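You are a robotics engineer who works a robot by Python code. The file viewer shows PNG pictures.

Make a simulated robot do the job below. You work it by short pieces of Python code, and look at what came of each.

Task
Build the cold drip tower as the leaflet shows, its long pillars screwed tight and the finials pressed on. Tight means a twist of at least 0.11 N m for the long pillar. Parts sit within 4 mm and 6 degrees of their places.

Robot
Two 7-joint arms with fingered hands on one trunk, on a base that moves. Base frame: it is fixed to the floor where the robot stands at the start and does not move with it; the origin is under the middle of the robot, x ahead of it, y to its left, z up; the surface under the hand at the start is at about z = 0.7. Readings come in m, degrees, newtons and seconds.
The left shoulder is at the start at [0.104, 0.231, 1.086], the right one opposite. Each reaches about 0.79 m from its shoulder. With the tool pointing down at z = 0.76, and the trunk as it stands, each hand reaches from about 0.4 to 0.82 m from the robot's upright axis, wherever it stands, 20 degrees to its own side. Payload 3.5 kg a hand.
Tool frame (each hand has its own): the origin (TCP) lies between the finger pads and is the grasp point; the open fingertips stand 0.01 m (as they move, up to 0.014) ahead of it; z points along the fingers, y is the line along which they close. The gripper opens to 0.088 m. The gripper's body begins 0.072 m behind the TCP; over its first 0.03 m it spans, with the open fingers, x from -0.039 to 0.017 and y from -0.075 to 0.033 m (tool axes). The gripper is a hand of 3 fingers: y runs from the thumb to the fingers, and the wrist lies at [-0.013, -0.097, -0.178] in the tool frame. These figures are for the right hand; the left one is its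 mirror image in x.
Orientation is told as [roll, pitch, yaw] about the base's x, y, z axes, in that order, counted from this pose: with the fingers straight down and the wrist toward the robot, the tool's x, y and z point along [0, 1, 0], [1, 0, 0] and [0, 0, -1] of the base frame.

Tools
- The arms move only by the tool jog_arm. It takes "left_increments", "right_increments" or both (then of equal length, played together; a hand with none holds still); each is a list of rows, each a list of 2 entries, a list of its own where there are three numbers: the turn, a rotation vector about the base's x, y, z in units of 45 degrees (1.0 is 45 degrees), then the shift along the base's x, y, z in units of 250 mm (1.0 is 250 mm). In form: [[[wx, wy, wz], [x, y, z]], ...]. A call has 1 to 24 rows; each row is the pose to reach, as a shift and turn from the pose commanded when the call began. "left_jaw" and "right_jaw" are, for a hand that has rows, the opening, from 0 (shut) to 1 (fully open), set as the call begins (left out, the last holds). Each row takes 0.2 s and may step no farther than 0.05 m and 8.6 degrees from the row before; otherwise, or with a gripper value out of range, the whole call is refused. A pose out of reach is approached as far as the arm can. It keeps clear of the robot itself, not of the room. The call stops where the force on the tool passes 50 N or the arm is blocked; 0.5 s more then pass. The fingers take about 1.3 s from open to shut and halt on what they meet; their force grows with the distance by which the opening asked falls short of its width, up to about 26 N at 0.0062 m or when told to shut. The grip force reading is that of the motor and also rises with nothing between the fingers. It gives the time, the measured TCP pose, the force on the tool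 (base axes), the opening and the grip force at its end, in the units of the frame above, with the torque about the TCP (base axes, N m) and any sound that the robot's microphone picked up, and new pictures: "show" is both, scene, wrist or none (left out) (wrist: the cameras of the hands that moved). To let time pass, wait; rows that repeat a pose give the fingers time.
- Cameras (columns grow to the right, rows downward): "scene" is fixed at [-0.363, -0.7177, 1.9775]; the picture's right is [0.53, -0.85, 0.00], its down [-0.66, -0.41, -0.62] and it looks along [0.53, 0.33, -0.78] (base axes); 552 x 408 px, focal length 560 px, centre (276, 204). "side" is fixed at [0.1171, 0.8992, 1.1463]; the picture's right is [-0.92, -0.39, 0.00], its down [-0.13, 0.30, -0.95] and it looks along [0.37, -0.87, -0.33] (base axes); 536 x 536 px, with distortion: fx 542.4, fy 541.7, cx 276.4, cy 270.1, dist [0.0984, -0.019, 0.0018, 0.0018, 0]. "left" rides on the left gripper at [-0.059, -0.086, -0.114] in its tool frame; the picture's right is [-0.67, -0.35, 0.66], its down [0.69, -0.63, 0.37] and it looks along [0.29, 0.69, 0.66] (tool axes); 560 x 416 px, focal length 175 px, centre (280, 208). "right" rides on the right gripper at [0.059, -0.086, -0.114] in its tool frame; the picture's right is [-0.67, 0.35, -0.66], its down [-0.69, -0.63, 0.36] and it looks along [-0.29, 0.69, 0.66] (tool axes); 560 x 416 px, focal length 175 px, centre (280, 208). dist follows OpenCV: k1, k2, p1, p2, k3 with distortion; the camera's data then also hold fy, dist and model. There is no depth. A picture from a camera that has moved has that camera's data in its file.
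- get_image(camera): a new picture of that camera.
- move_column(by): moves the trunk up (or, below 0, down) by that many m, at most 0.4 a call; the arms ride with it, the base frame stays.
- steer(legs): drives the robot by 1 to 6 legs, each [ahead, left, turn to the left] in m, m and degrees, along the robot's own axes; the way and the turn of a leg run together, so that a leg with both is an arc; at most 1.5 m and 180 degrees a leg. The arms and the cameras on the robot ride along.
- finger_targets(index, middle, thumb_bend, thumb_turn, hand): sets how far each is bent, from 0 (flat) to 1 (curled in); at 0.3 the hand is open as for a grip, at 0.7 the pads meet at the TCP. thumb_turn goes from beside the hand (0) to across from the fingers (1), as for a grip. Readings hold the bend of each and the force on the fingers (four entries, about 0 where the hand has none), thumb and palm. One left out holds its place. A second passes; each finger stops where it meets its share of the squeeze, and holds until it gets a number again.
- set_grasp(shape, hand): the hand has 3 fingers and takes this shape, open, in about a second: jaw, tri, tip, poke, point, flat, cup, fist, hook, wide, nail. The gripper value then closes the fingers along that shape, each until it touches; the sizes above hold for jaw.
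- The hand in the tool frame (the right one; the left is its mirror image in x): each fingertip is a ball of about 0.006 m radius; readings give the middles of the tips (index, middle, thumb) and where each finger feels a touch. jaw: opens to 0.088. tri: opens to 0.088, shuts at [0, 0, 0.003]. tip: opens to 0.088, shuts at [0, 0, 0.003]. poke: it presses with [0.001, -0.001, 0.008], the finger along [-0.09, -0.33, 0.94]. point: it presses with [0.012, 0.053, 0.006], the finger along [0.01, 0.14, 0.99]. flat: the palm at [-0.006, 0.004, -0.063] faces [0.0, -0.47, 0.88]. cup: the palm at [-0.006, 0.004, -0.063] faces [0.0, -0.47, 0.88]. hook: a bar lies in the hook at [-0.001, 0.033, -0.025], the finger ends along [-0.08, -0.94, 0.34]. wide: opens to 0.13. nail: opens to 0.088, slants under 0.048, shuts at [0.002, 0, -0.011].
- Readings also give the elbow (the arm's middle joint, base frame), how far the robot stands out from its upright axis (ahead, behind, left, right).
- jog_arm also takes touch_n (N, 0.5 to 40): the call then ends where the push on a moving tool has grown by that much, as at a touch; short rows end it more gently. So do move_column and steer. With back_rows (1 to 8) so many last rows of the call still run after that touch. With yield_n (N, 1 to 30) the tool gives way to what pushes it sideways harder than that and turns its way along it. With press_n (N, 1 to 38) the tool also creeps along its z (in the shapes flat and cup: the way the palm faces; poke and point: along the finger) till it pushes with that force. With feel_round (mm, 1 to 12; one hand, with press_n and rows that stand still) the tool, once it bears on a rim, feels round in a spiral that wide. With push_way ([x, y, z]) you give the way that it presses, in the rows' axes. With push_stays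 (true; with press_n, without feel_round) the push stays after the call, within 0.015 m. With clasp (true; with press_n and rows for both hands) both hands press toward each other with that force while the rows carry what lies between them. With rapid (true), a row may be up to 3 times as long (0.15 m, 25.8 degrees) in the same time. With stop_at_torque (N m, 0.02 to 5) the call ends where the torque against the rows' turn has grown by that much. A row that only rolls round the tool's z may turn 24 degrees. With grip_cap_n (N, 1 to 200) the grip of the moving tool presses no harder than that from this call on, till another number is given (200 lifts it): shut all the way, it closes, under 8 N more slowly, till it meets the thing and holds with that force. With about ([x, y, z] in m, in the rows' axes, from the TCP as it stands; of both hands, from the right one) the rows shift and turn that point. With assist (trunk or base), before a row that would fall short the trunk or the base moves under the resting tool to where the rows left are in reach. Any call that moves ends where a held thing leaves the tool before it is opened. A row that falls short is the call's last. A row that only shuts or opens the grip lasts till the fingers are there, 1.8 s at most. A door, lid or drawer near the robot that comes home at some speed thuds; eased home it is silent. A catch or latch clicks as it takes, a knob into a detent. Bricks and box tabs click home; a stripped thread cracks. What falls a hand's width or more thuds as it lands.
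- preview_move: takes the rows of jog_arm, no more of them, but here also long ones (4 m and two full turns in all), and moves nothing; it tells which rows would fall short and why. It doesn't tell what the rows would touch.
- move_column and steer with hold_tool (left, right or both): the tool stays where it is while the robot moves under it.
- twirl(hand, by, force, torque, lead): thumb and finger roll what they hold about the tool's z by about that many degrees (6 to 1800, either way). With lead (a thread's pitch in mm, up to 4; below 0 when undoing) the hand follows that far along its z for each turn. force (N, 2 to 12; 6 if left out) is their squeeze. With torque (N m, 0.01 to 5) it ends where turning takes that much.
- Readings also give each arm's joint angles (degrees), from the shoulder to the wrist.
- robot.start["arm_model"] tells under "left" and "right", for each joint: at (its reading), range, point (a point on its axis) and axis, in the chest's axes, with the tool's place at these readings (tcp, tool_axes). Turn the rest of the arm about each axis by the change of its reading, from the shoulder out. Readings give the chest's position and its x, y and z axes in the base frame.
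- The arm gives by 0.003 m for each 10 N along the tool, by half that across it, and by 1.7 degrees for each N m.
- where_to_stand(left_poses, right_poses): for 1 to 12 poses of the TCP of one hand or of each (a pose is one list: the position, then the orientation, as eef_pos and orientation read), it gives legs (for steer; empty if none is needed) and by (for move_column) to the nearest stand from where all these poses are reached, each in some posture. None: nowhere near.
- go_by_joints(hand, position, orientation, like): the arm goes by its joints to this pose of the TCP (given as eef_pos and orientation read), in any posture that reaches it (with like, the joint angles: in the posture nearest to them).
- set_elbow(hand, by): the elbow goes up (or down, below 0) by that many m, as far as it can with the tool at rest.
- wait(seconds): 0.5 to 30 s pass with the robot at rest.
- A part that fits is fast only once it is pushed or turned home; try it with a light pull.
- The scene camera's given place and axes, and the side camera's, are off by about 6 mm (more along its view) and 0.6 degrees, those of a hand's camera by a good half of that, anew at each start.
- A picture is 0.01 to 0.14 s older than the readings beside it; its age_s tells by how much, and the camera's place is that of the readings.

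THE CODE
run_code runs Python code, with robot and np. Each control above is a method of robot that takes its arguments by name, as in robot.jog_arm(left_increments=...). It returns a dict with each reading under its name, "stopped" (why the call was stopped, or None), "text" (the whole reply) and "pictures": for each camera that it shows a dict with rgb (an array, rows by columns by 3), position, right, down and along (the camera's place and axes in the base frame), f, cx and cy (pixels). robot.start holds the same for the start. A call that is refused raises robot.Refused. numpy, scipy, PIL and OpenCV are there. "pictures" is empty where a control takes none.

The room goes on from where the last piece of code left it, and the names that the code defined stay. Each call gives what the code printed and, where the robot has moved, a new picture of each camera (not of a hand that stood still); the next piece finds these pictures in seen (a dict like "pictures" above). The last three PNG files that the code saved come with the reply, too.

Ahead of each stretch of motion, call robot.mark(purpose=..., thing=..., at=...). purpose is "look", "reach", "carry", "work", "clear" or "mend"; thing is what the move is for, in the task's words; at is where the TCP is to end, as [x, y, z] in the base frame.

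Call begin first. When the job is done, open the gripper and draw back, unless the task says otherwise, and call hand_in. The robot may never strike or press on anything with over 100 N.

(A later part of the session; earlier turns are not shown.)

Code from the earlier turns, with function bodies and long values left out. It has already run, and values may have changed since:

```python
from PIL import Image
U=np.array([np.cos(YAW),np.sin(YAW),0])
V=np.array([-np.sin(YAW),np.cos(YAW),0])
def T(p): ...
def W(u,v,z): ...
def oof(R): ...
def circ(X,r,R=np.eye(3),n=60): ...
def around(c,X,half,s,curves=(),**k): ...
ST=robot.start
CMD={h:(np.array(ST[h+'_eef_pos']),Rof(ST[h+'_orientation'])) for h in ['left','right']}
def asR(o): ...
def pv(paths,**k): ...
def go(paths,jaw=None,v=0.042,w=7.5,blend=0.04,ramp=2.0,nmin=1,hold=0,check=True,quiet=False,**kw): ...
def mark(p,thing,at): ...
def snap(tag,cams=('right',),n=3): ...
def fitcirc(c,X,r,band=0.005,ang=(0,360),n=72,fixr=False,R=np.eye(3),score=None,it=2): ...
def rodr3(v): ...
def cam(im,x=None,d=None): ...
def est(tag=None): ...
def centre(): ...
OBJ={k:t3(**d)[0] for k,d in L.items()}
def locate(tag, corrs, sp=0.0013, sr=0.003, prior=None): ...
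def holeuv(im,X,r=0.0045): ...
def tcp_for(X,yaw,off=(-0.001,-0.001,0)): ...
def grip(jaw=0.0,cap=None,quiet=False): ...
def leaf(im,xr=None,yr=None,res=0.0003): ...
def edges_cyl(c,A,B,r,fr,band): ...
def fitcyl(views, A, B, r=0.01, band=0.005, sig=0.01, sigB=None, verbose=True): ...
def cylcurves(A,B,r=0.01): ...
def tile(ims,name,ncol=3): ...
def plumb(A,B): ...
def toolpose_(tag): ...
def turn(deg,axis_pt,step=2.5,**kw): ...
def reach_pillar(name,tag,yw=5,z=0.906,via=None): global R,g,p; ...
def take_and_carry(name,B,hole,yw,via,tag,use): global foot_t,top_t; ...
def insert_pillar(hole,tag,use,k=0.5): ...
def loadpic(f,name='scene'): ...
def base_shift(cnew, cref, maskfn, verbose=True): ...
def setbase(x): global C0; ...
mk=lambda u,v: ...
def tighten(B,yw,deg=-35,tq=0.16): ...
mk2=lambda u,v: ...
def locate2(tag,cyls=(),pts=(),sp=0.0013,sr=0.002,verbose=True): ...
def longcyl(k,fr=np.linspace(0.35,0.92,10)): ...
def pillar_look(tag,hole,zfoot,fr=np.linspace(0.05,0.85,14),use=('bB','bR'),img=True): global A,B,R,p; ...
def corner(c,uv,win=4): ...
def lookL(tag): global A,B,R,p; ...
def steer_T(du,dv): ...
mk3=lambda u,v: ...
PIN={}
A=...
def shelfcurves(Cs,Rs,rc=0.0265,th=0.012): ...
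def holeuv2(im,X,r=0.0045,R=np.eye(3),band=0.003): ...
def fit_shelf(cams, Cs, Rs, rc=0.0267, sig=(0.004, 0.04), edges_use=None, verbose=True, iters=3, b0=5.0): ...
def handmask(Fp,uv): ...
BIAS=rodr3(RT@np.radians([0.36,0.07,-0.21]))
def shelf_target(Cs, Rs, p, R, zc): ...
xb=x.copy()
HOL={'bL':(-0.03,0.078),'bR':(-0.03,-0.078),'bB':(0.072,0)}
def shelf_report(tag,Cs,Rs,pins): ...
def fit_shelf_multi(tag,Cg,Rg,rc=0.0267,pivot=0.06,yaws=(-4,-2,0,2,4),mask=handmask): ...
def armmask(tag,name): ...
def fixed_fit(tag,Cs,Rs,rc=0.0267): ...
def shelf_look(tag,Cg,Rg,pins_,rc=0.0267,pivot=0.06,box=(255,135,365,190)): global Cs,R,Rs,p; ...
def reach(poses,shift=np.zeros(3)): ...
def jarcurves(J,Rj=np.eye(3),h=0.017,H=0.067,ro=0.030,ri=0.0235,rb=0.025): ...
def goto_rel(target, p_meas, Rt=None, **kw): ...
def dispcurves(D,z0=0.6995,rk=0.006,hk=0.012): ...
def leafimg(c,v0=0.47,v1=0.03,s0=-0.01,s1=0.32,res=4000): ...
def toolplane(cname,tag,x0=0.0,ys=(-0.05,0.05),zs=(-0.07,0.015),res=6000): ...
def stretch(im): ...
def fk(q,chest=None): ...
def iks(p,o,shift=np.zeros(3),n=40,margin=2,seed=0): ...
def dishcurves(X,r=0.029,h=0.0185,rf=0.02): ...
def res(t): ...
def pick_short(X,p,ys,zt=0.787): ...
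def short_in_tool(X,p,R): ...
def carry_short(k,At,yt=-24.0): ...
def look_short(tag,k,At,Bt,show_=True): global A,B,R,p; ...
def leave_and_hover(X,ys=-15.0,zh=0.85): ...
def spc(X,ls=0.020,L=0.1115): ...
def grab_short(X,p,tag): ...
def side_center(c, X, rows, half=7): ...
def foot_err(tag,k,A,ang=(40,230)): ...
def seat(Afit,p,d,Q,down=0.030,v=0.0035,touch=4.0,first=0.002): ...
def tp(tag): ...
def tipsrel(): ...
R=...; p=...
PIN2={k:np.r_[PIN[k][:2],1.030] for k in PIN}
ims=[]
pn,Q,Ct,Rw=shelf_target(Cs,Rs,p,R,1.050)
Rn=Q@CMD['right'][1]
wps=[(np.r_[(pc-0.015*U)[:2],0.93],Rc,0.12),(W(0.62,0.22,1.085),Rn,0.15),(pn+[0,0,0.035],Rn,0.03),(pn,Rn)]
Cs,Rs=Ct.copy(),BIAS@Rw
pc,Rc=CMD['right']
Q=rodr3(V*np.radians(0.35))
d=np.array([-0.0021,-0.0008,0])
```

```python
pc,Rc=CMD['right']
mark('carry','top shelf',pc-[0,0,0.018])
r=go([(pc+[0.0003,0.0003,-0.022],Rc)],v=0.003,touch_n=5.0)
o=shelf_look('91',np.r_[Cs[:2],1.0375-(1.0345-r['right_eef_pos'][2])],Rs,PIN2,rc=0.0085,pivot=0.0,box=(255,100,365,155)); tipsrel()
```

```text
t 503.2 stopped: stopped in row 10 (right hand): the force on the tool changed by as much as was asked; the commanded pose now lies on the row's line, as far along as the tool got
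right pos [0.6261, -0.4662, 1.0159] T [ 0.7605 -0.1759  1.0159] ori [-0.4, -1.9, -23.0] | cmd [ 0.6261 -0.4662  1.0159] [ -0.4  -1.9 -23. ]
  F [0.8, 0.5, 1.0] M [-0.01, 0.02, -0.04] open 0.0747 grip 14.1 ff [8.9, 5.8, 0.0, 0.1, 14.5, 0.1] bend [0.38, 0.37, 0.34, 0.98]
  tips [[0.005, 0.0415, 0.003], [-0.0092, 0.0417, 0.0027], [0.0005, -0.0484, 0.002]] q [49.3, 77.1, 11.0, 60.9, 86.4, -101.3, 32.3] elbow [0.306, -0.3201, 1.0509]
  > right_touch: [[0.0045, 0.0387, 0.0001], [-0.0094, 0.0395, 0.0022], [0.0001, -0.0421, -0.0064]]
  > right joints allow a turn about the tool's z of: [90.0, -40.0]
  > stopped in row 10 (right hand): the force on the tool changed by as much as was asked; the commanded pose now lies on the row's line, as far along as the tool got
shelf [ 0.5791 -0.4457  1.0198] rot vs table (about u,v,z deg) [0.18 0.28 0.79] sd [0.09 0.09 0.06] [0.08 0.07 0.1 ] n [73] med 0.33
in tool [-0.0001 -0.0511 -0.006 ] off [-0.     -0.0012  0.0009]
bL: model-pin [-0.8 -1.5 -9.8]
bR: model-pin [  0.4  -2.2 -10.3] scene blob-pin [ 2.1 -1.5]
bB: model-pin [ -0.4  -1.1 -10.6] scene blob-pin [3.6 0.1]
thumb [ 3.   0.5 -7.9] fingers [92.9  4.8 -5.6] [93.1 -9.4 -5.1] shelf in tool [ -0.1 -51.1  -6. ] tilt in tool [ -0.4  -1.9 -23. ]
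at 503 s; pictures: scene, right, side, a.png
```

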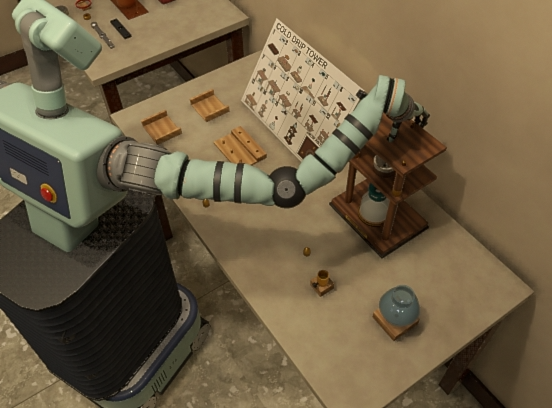

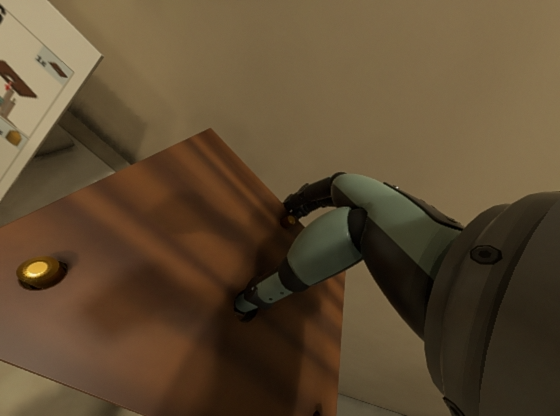

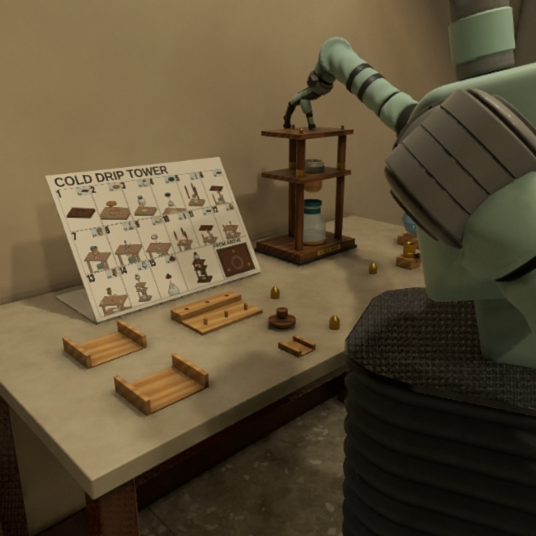

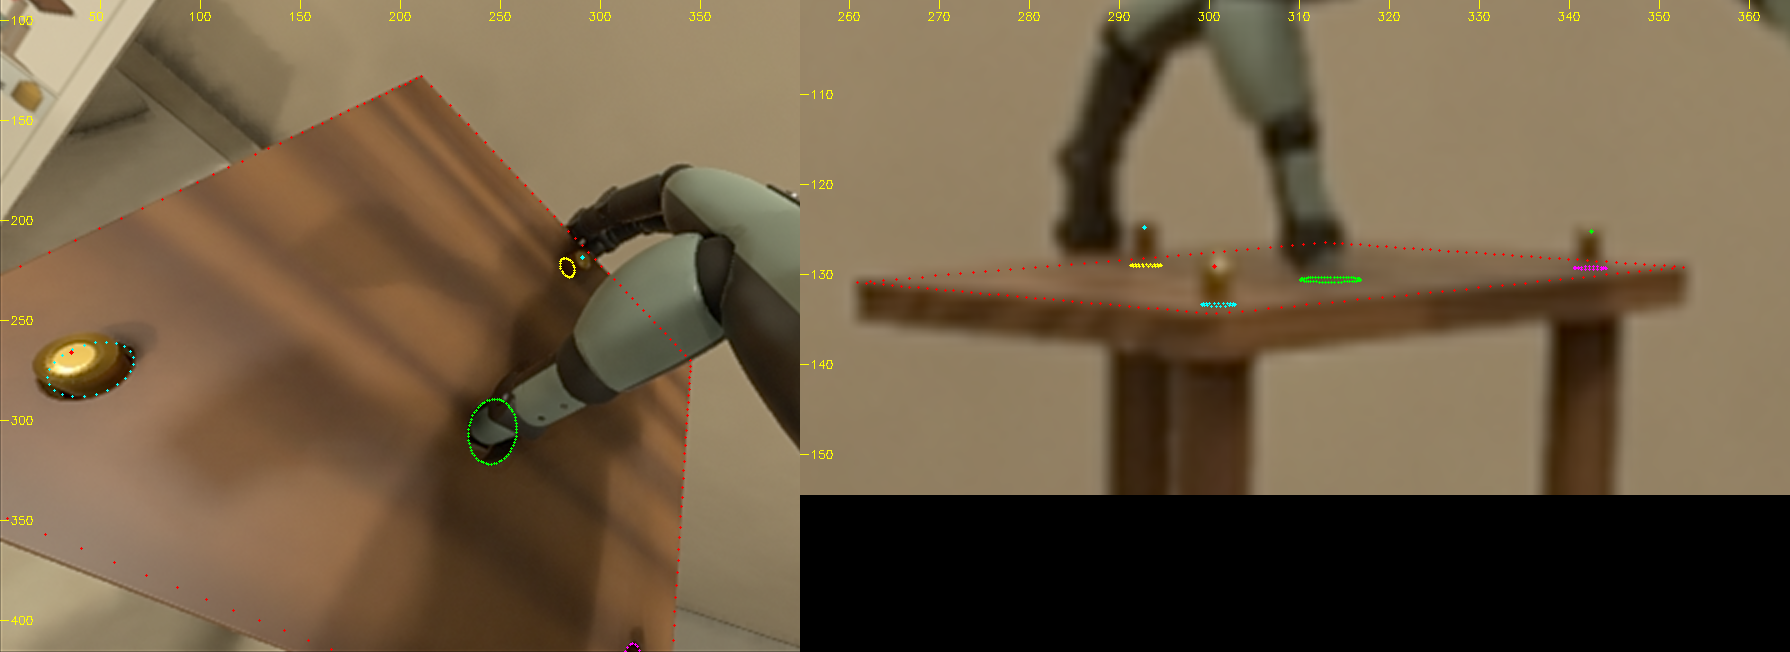

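```python
TOPS=dict(C=Cs.copy(),R=Rs.copy())
prof=[(0.0,0.009),(0.006,0.009),(0.012,0.009),(0.018,0.007),(0.023,0.0035)]
def fincurves(X,Rf=np.eye(3)): return [circ(X+h*Rf[:,2],r_,Rf,28) for h,r_ in prof]
FIN={k:np.r_[OBJ[k][:2],0.6995] for k in ('fin1','fin2','fin3')}
row1=[around(cam(n),FIN['fin1']+[0,0,0.012],h,int(450/(2*h)),fincurves(FIN['fin1'])) for n,h in (('right71',16),('right76',16),('side88',11),('scene88',9))]
row2=[around(cam(n),FIN['fin3']+[0,0,0.012],h,int(450/(2*h)),fincurves(FIN['fin3'])) for n,h in (('right50',22),('right51',25),('side88',11),('scene88',9))]
tile(row1,'a.png'); tile(row2,'b.png')
```

```text
at 503 s; pictures: a.png, b.png
```

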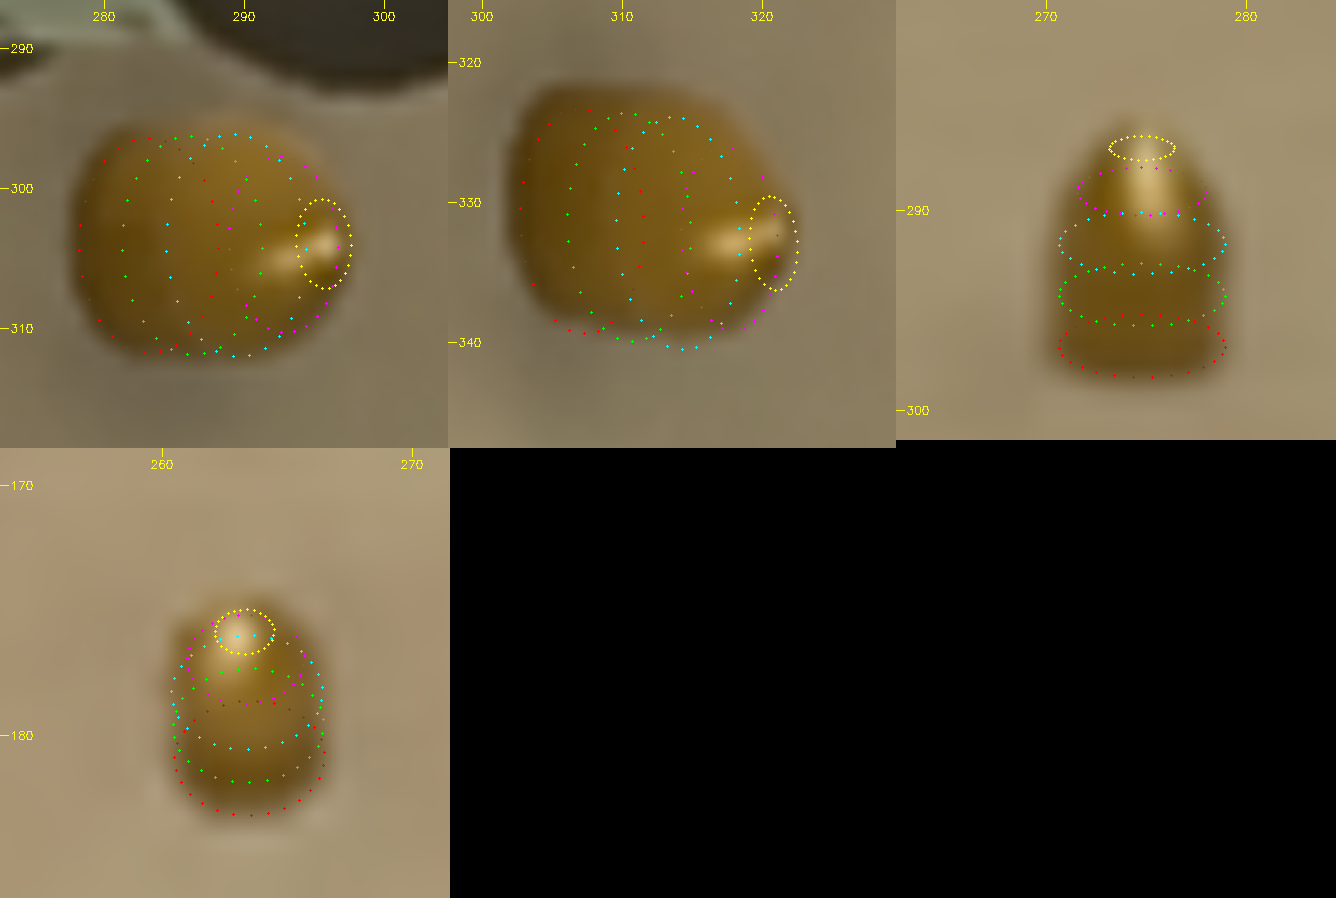

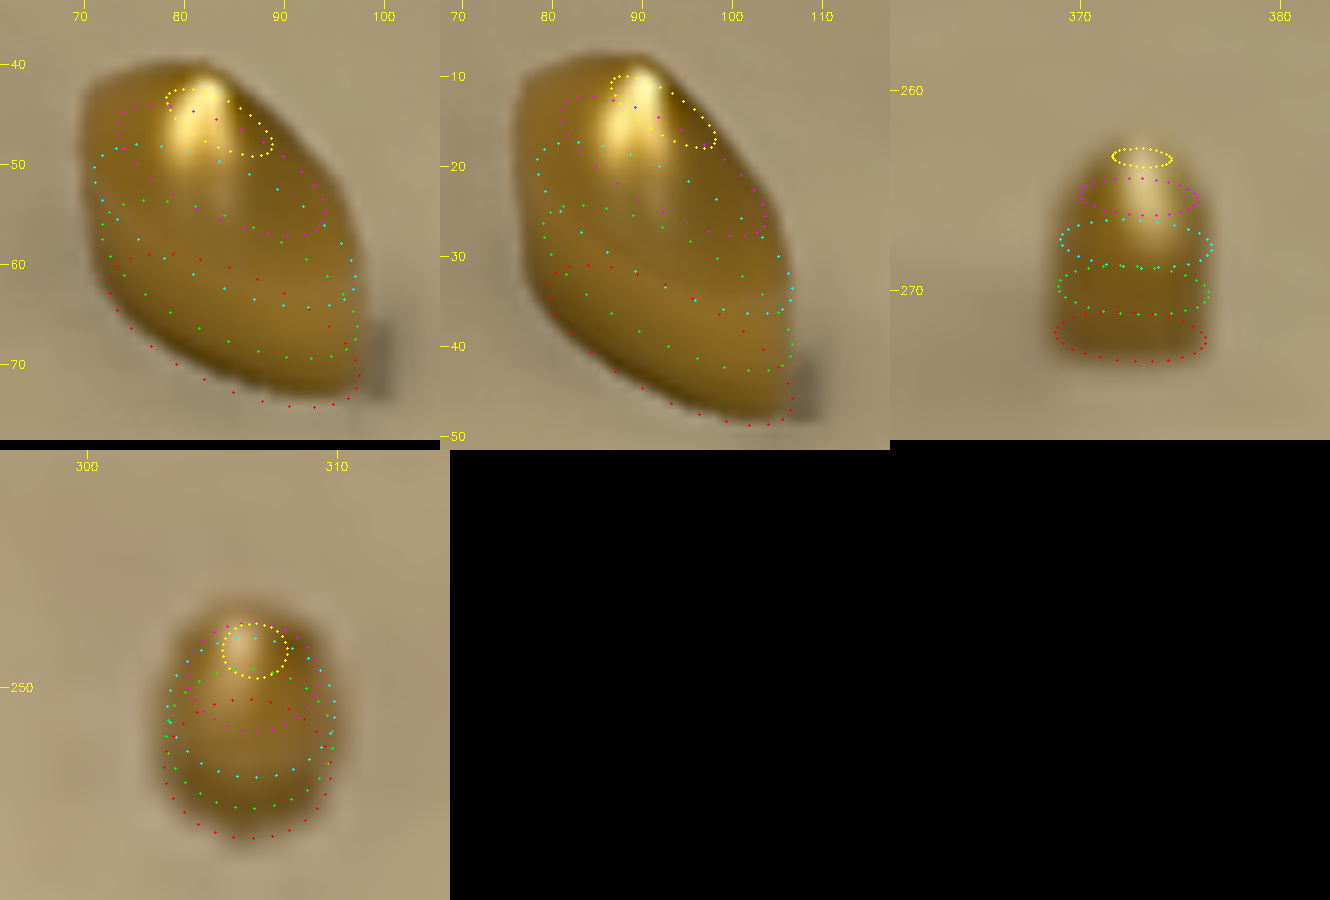

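```python
prof=[(0.0,0.0095),(0.015,0.0095),(0.0245,0.002)]
pc,Rc=CMD['right']
mark('clear','top shelf',pc+[0,0,0.04])
r=grip(1.0,quiet=True); print(r['right_opening'],r['right_wrist_force'],r['right_finger forces'],r['right_touch'] if 'right_touch' in r else '')
r=go([(pc+[0,0,0.022],Rc)],v=0.007,quiet=True); print(r['right_wrist_force'],r['right_finger forces'],r['stopped'])
yf=-24.0; X=FIN['fin3']
hov=tcp_for(X+[0,0,0.05],yf,off=(-0.0018,-0.0008,0))
mark('reach','finial',hov-[0,0,0.037])
pc,Rc=CMD['right']
r=go([(pc+[0,0,0.03],Rc,0.025),(W(0.53,-0.165,1.06),yf,0.1),(hov+[0,0,0.08],yf,0.06),(hov,yf)],jaw=0.45)
snap('92',('right','side','scene'),3); c=cam('right92'); p,R=toolpose_('92'); print(p)
tile([around(c,X+[0,0,0.012],25,16,fincurves(X)),around(cam('scene92'),TOPS['C'],55,8,shelfcurves(TOPS['C'],TOPS['R'],0.0085)+[PIN2[k][None] for k in PIN2])],'a.png')
```

```text
0.0845 [-0.1, 1.2, 1.1] [0.0, 0.1, 0.0, 0.0, 1.0, 0.0] [None, None, [0.0005, -0.0421, -0.007]]
[0.5, 0.0, 0.1] [0.0, 0.0, 0.0, 0.0, 0.0, 0.0] None
t 510.5 stopped: None
right pos [0.3851, -0.3346, 0.7467] T [ 0.487  -0.152   0.7467] ori [-0.2, 0.0, -23.8] | cmd [ 0.3843 -0.3394  0.7495] [  0.   0. -24.]
  F [0.5, -0.4, -0.4] M [0.03, -0.03, -0.01] open 0.0398 grip 0.1 ff [0.0, 0.0, 0.1, 0.0, 0.1, 0.1] bend [0.52, 0.52, 0.52, 1.0]
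  tips [[0.0057, 0.026, 0.0028], [-0.009, 0.0262, 0.0033], [-0.0004, -0.026, 0.0023]] q [0.0, 11.9, 55.0, 124.8, 66.5, -108.3, 20.5] elbow [0.1089, -0.1351, 0.7818]
  > right joints allow a turn about the tool's z of: [200.0, -270.0]
[ 0.3857 -0.3347  0.7468]
at 510 s; pictures: scene, right, side, a.png
```

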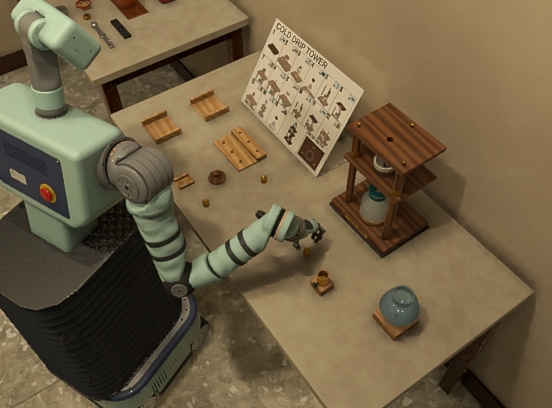

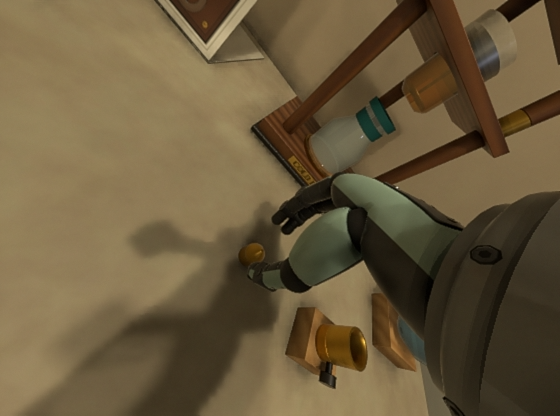

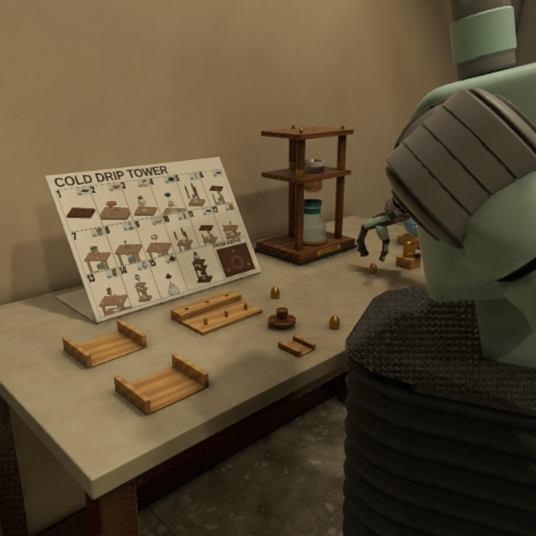

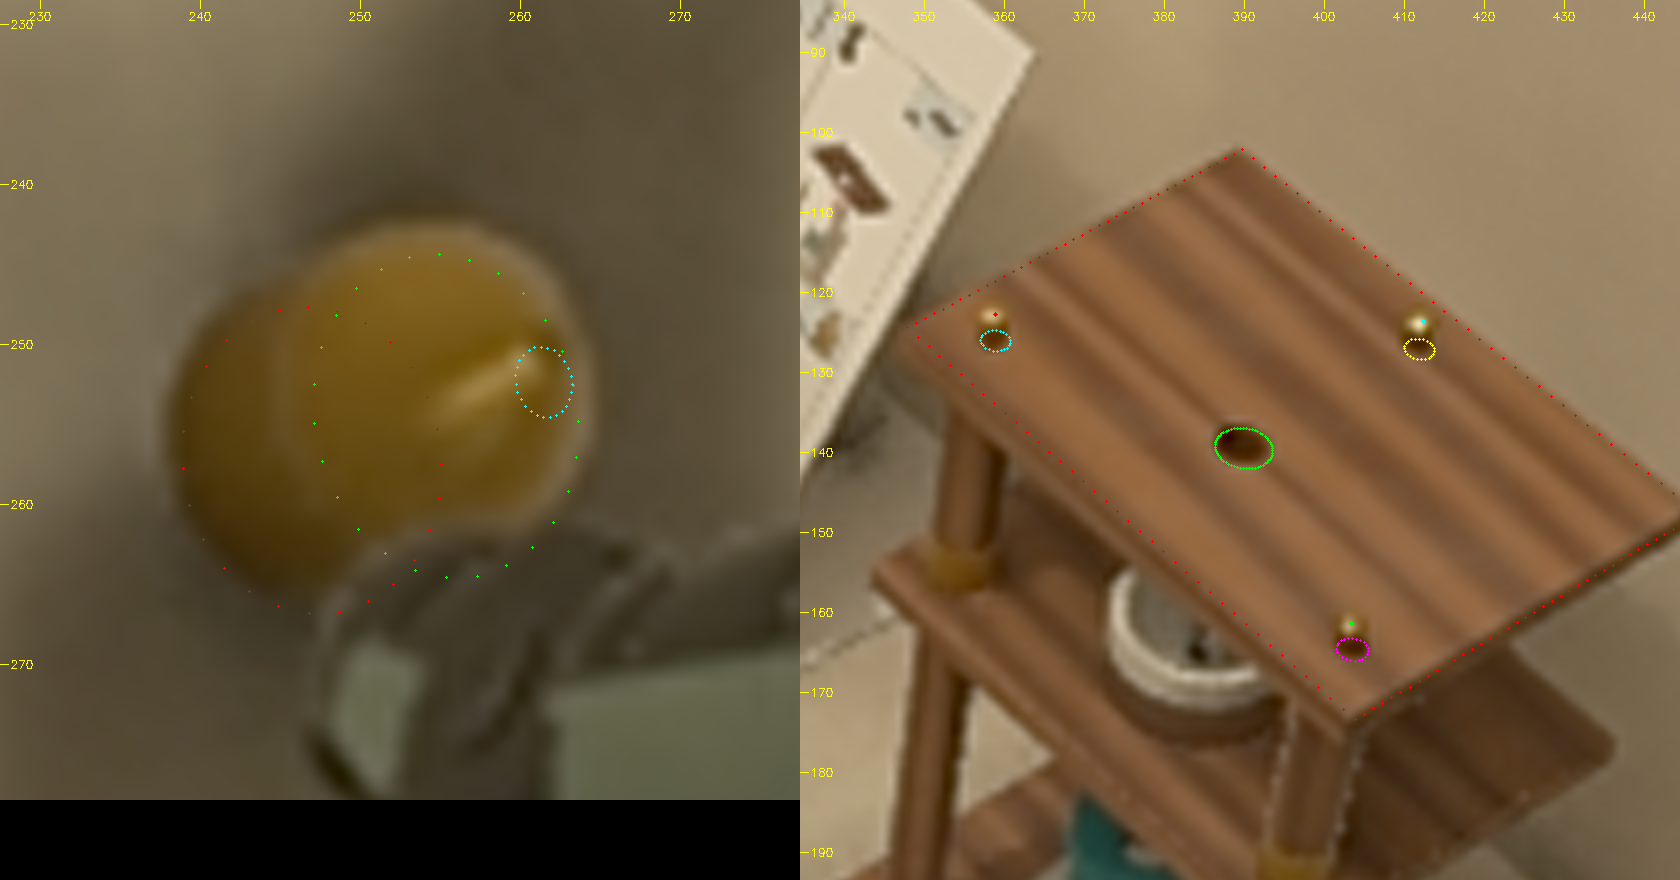

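```python
def fit_fin(tag,X,Rf=np.eye(3),ang=None,band=0.003):
    # foot rim on the side toward the camera
    c=cam('right'+tag); d=c['position']-X; a0=np.degrees(np.arctan2(d[1],d[0]))
    a=fitcirc(c,X,0.0095,band=band,ang=ang or (a0-85,a0+50),fixr=True,it=4); return a[0],a[3]
def down_to_fin(X,p,yf,tag,k=0.75):
    pc,Rc=CMD['right']; pm=k*(p+np.array(ST['right_eef_pos']))/2+(1-k)*pc
    tg=tcp_for(X+[0,0,0.0135],yf,off=(-0.0018,-0.0008,0)); d=tg-pm; print('target',tg,'d',d)
    mark('reach','finial',tg)
    r=go([(pc+d*[1,1,0.4],Rc,0.008),(pc+d,Rc)],v=0.01,quiet=True); print(r['right_eef_pos'],r['right_wrist_force'],r['stopped'])
    snap(tag,('right',),3); c=cam('right'+tag); p,R=toolpose_(tag); Xf,e=fit_fin(tag,X); print('finial',Xf,round(e*1e3,2),'in tool',(R.T@(Xf-p)*1e3).round(1))
    tile([around(c,X+[0,0,0.012],35,14,fincurves(Xf))],'a.png'); return p,R,Xf
Xf,e=fit_fin('92',X); print(Xf-X,e)
p,R,Xf=down_to_fin(Xf,p,yf,'93')
```

```text
[0.001  0.0016 0.    ] 0.0001666649727798215
target [ 0.3853 -0.3378  0.713 ] d [ 0.0002 -0.002  -0.0344]
[0.3844, -0.3416, 0.7133] [0.7, 0.3, 0.1] None
finial [ 0.3825 -0.3394  0.6995] 0.14 in tool [ 0.5 -2.4 13.8]
at 512 s; pictures: scene, right, side, a.png
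```

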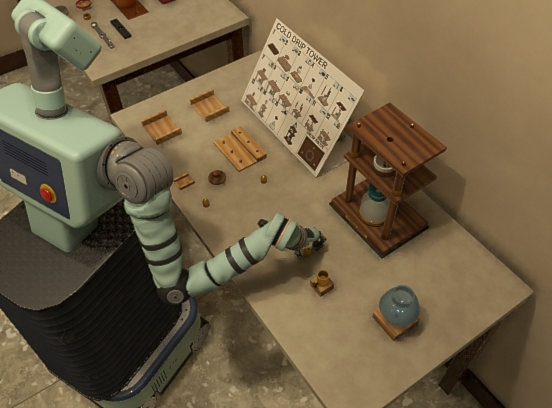

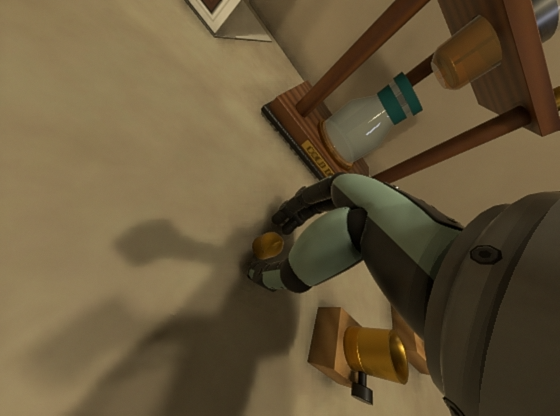

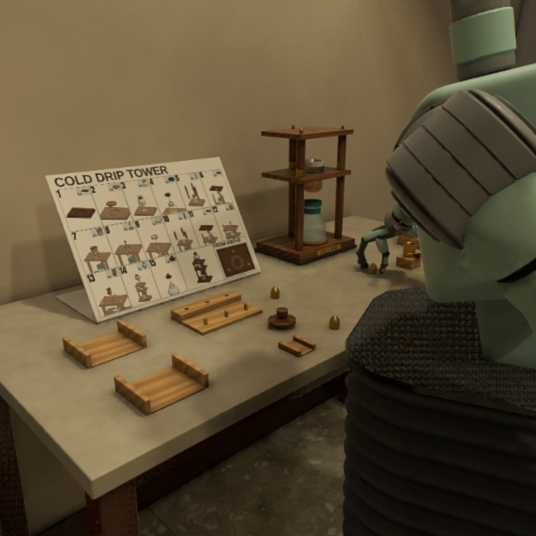

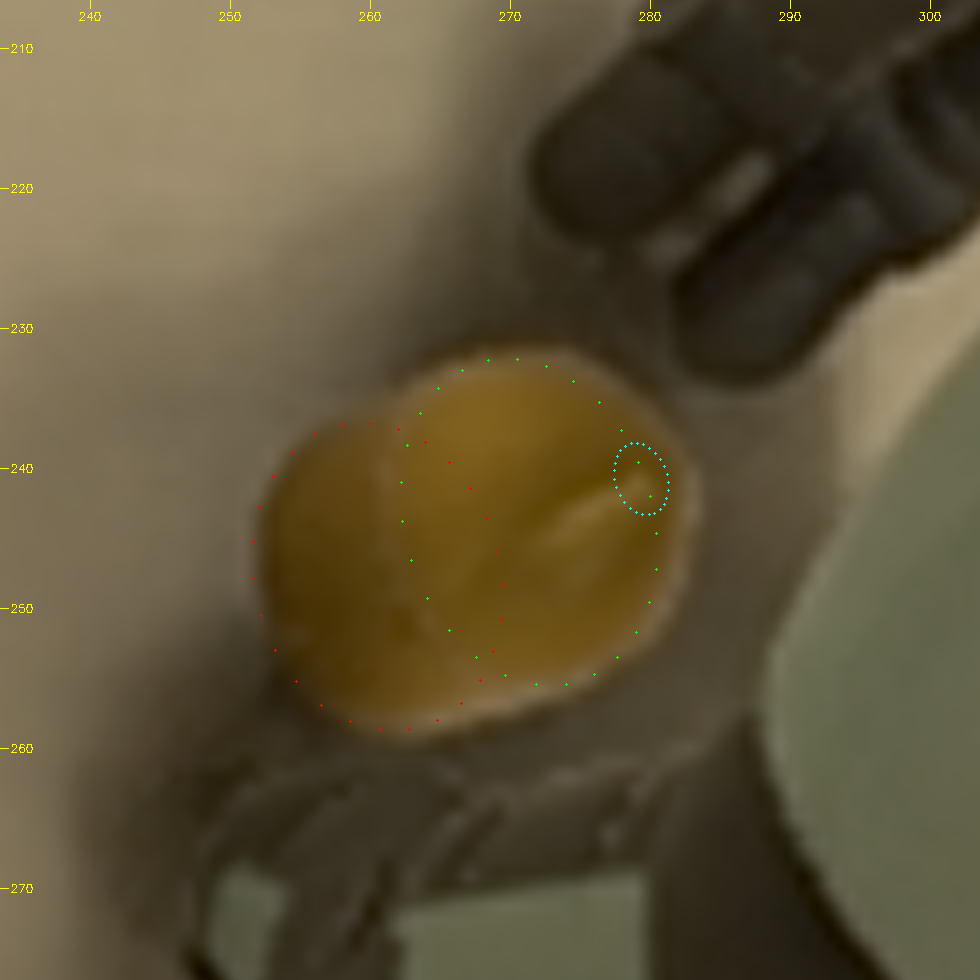

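```python
def close_fin(Xf,p,R,tag,cap=14):
    pc,Rc=CMD['right']; e=R.T@(Xf-p)-np.array([-0.0015,-0.0008,0.0135]); e[2]*=0.7; d=R@e*0.85
    r=go([(pc+d,Rc)],jaw=0.0,hold=7,grip_cap_n=cap,quiet=True); print(r['right_opening'],r['right_finger forces'],r['right_fingertips'],r['right_touch'],r['right_wrist_force'])
    snap(tag,('right',),3); c=cam('right'+tag); p,R=toolpose_(tag)
    tile([around(c,Xf+[0,0,0.012],35,14,fincurves(Xf))],'b.png')
    return p,R
p,R=close_fin(Xf,p,R,'94')
c=cam('right94'); d=c['position']-Xf; a0=np.degrees(np.arctan2(d[1],d[0])); print(a0)
Xg,e=fit_fin('94',Xf,ang=(a0-85,a0+5)); print(Xg,e,(R.T@(Xg-p)*1e3).round(1))
tile([around(c,Xf+[0,0,0.012],35,14,fincurves(Xg))],'b.png')
```

```text
0.0134 [4.7, 4.0, 0.0, 0.1, 8.8, 0.0] [[0.0048, 0.011, 0.0033], [-0.0096, 0.0109, 0.0029], [0.0008, -0.014, 0.0024]] [[0.0042, 0.0066, 0.0013], [-0.0082, 0.0068, 0.0027], [-0.0011, -0.0101, 0.0021]] [0.6, -0.1, 0.7]
119.38577817485783
[ 0.3845 -0.3396  0.6995] 0.00012828066018115512 [-1.6 -0.3 14. ]
at 514 s; pictures: scene, right, side, b.png
```

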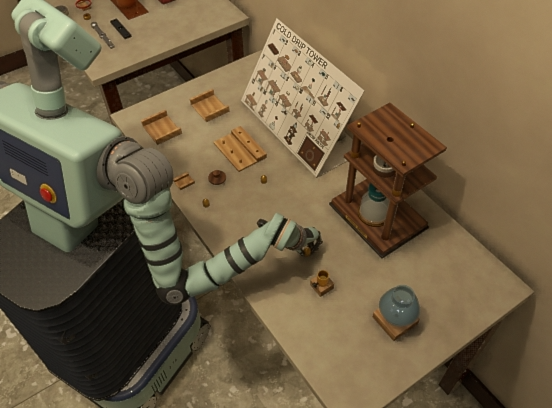

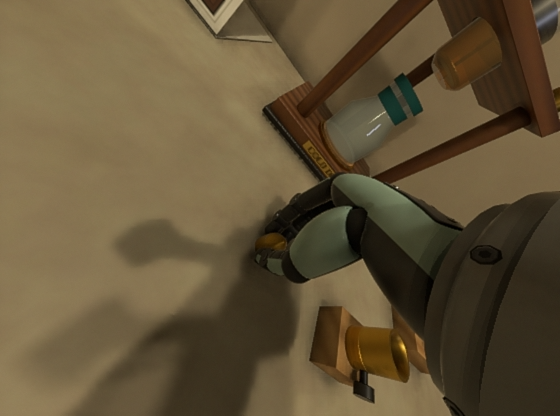

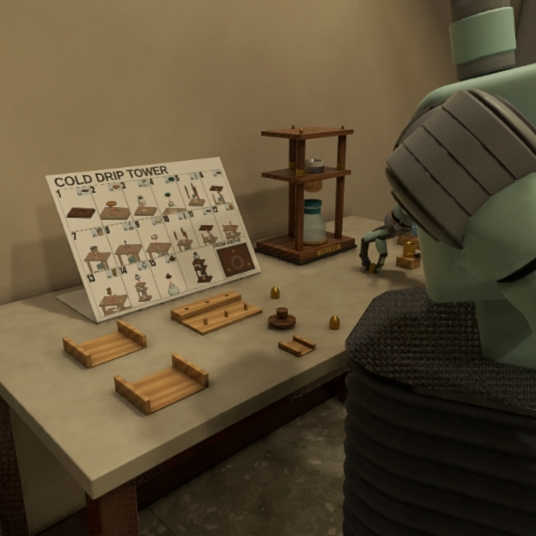

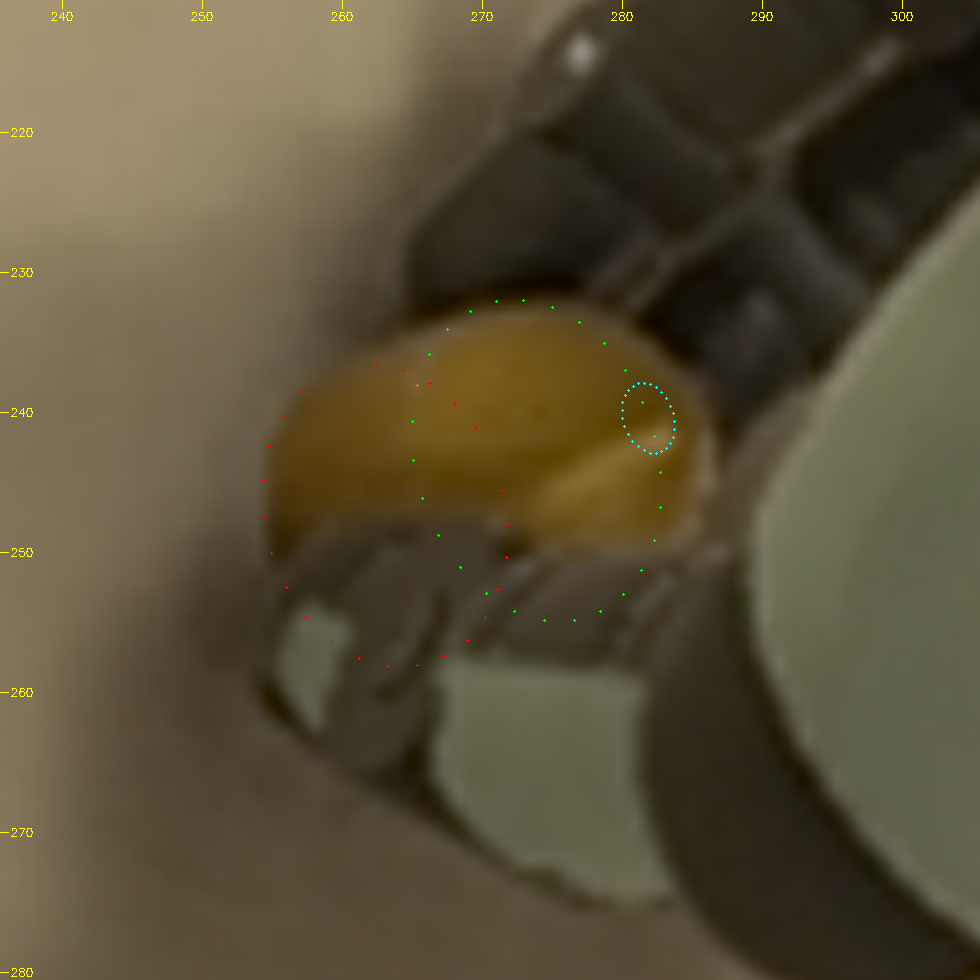

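```python
def carry_fin(k,Ft,yt=-24.0,mid=None):
    pc,Rc=CMD['right']; tg=np.r_[PIN2[k][:2],1.0385]-asR(yt)@Ft; print('hover',tg)
    mark('carry','finial',tg-[0,0,0.018])
    Tc=T(pc); Tt=T(tg)
    wps=mid or [(pc+[0,0,0.14],Rc,0.1),(W(0.54,0.5*Tc[1]+0.5*Tt[1],1.09),yt,0.09)]
    return go(wps+[(np.r_[tg[:2],1.088],yt,0.025),(tg,yt)],v=0.042)
def look_fin(tag,k,Ft):
    global p,R,A
    snap(tag,('right','side','scene'),4); p,R=toolpose_(tag); c=cam('right'+tag); A=p+R@Ft
    cv=fincurves(A)[:2]+[circ(PIN2[k],0.0035),circ(np.r_[PIN2[k][:2],1.0198],0.0047)]+[PIN2[j][None] for j in PIN2]
    tile([around(c,A,30,14,cv),around(cam('side'+tag),A,18,24,cv)],'a.png')
    print('tool',p,oof(R).round(2),'foot-pin',((A-PIN2[k])*1000).round(1),'reading-cmd',((p-CMD['right'][0])*1e3).round(1))
Ft=np.array([-0.0016,-0.0005,0.014])
r=carry_fin('bR',Ft); look_fin('95','bR',Ft)
```

```text
hover [ 0.5219 -0.5025  1.0525]
t 518.0 stopped: None
right pos [0.524, -0.4998, 1.0495] T [ 0.6805 -0.2476  1.0495] ori [-0.1, 0.0, -23.7] | cmd [ 0.5219 -0.5025  1.0525] [  0.   0. -24.]
  F [0.0, 0.2, -1.0] M [-0.05, -0.03, -0.05] open 0.0115 grip 14.3 ff [7.4, 7.0, 0.0, 0.0, 12.7, 0.0] bend [0.68, 0.66, 0.63, 1.0]
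  tips [[0.005, 0.009, 0.0019], [-0.0088, 0.0102, 0.0025], [-0.0003, -0.0135, 0.0024]] q [6.6, 95.4, 34.3, 65.7, 110.8, -95.5, 30.2] elbow [0.2034, -0.3472, 1.1016]
  > right_touch: [[0.003, 0.0067, 0.0019], [-0.0074, 0.0072, 0.0034], [-0.001, -0.0101, 0.0022]]
  > right joints allow a turn about the tool's z of: [100.0, -40.0]
tool [ 0.5249 -0.4995  1.0497] [ -0.03  -0.06 -23.73] foot-pin [3.1 3.  5.7] reading-cmd [ 3.   3.  -2.8]
at 518 s; pictures: scene, right, side, a.png
```

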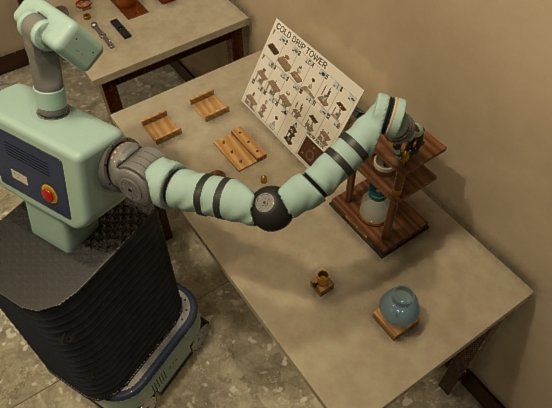

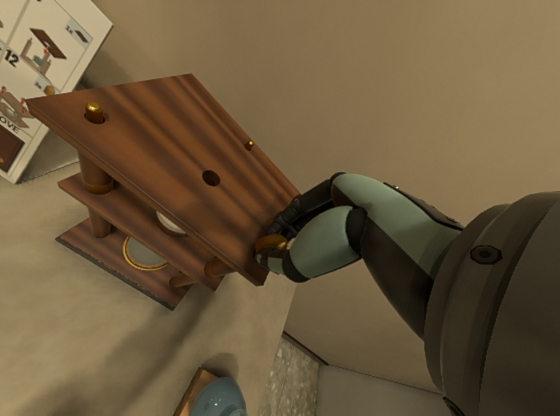

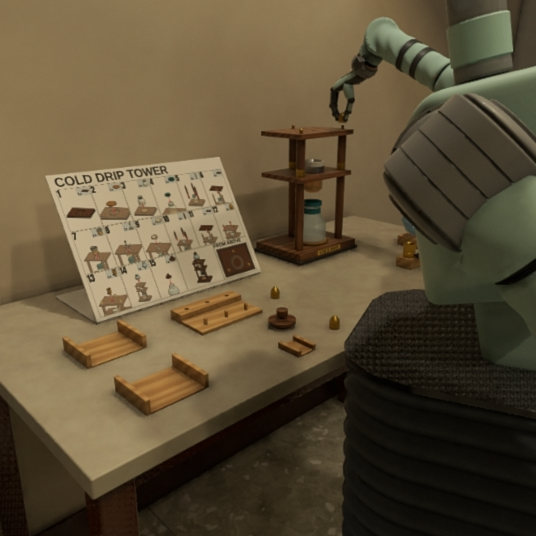

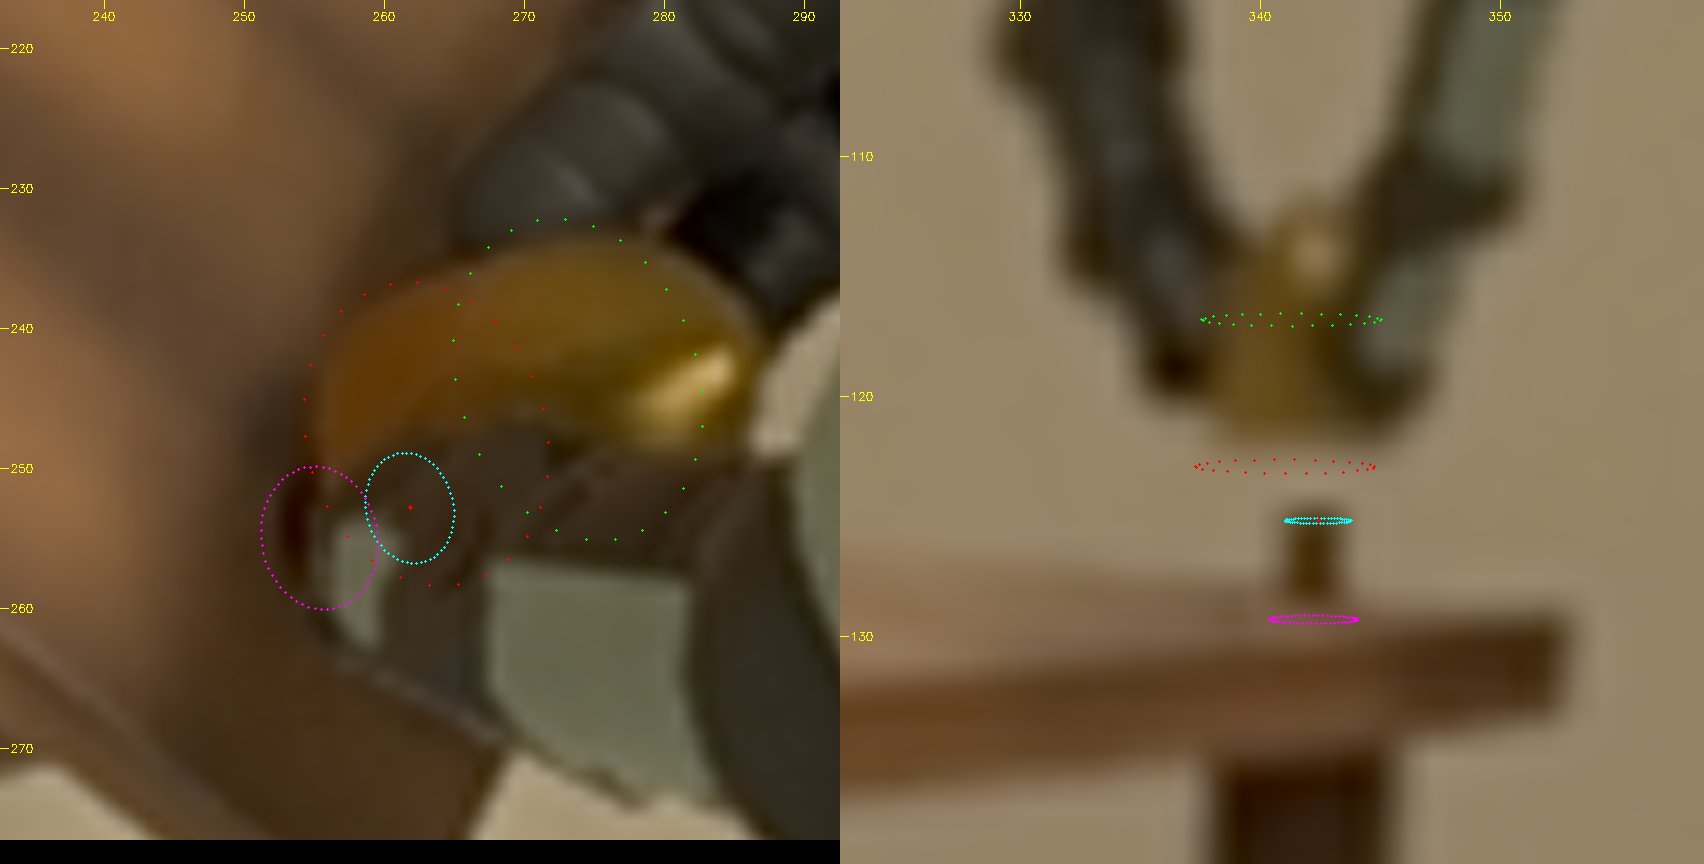

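```python
Ft=np.array([-0.0021,-0.0008,0.0135])
pc,Rc=CMD['right']; A=p+R@Ft
Q=rodr3(V*np.radians(2.2))@rodr3(U*np.radians(-1.2))
dd=(A+Q@(p-A))-p+np.array([-0.0012,-0.0014,-0.0015])
r=go([(pc+dd,Q@Rc)],v=0.002,w=1.0,quiet=True)
look_fin('96','bR',Ft)
```

```text
tool [ 0.5217 -0.5039  1.0491] [ -1.12   2.2  -23.82] foot-pin [-1.2 -1.8  5.7] reading-cmd [ 0.5 -0.  -1.8]
at 519 s; pictures: scene, right, side, a.png
```

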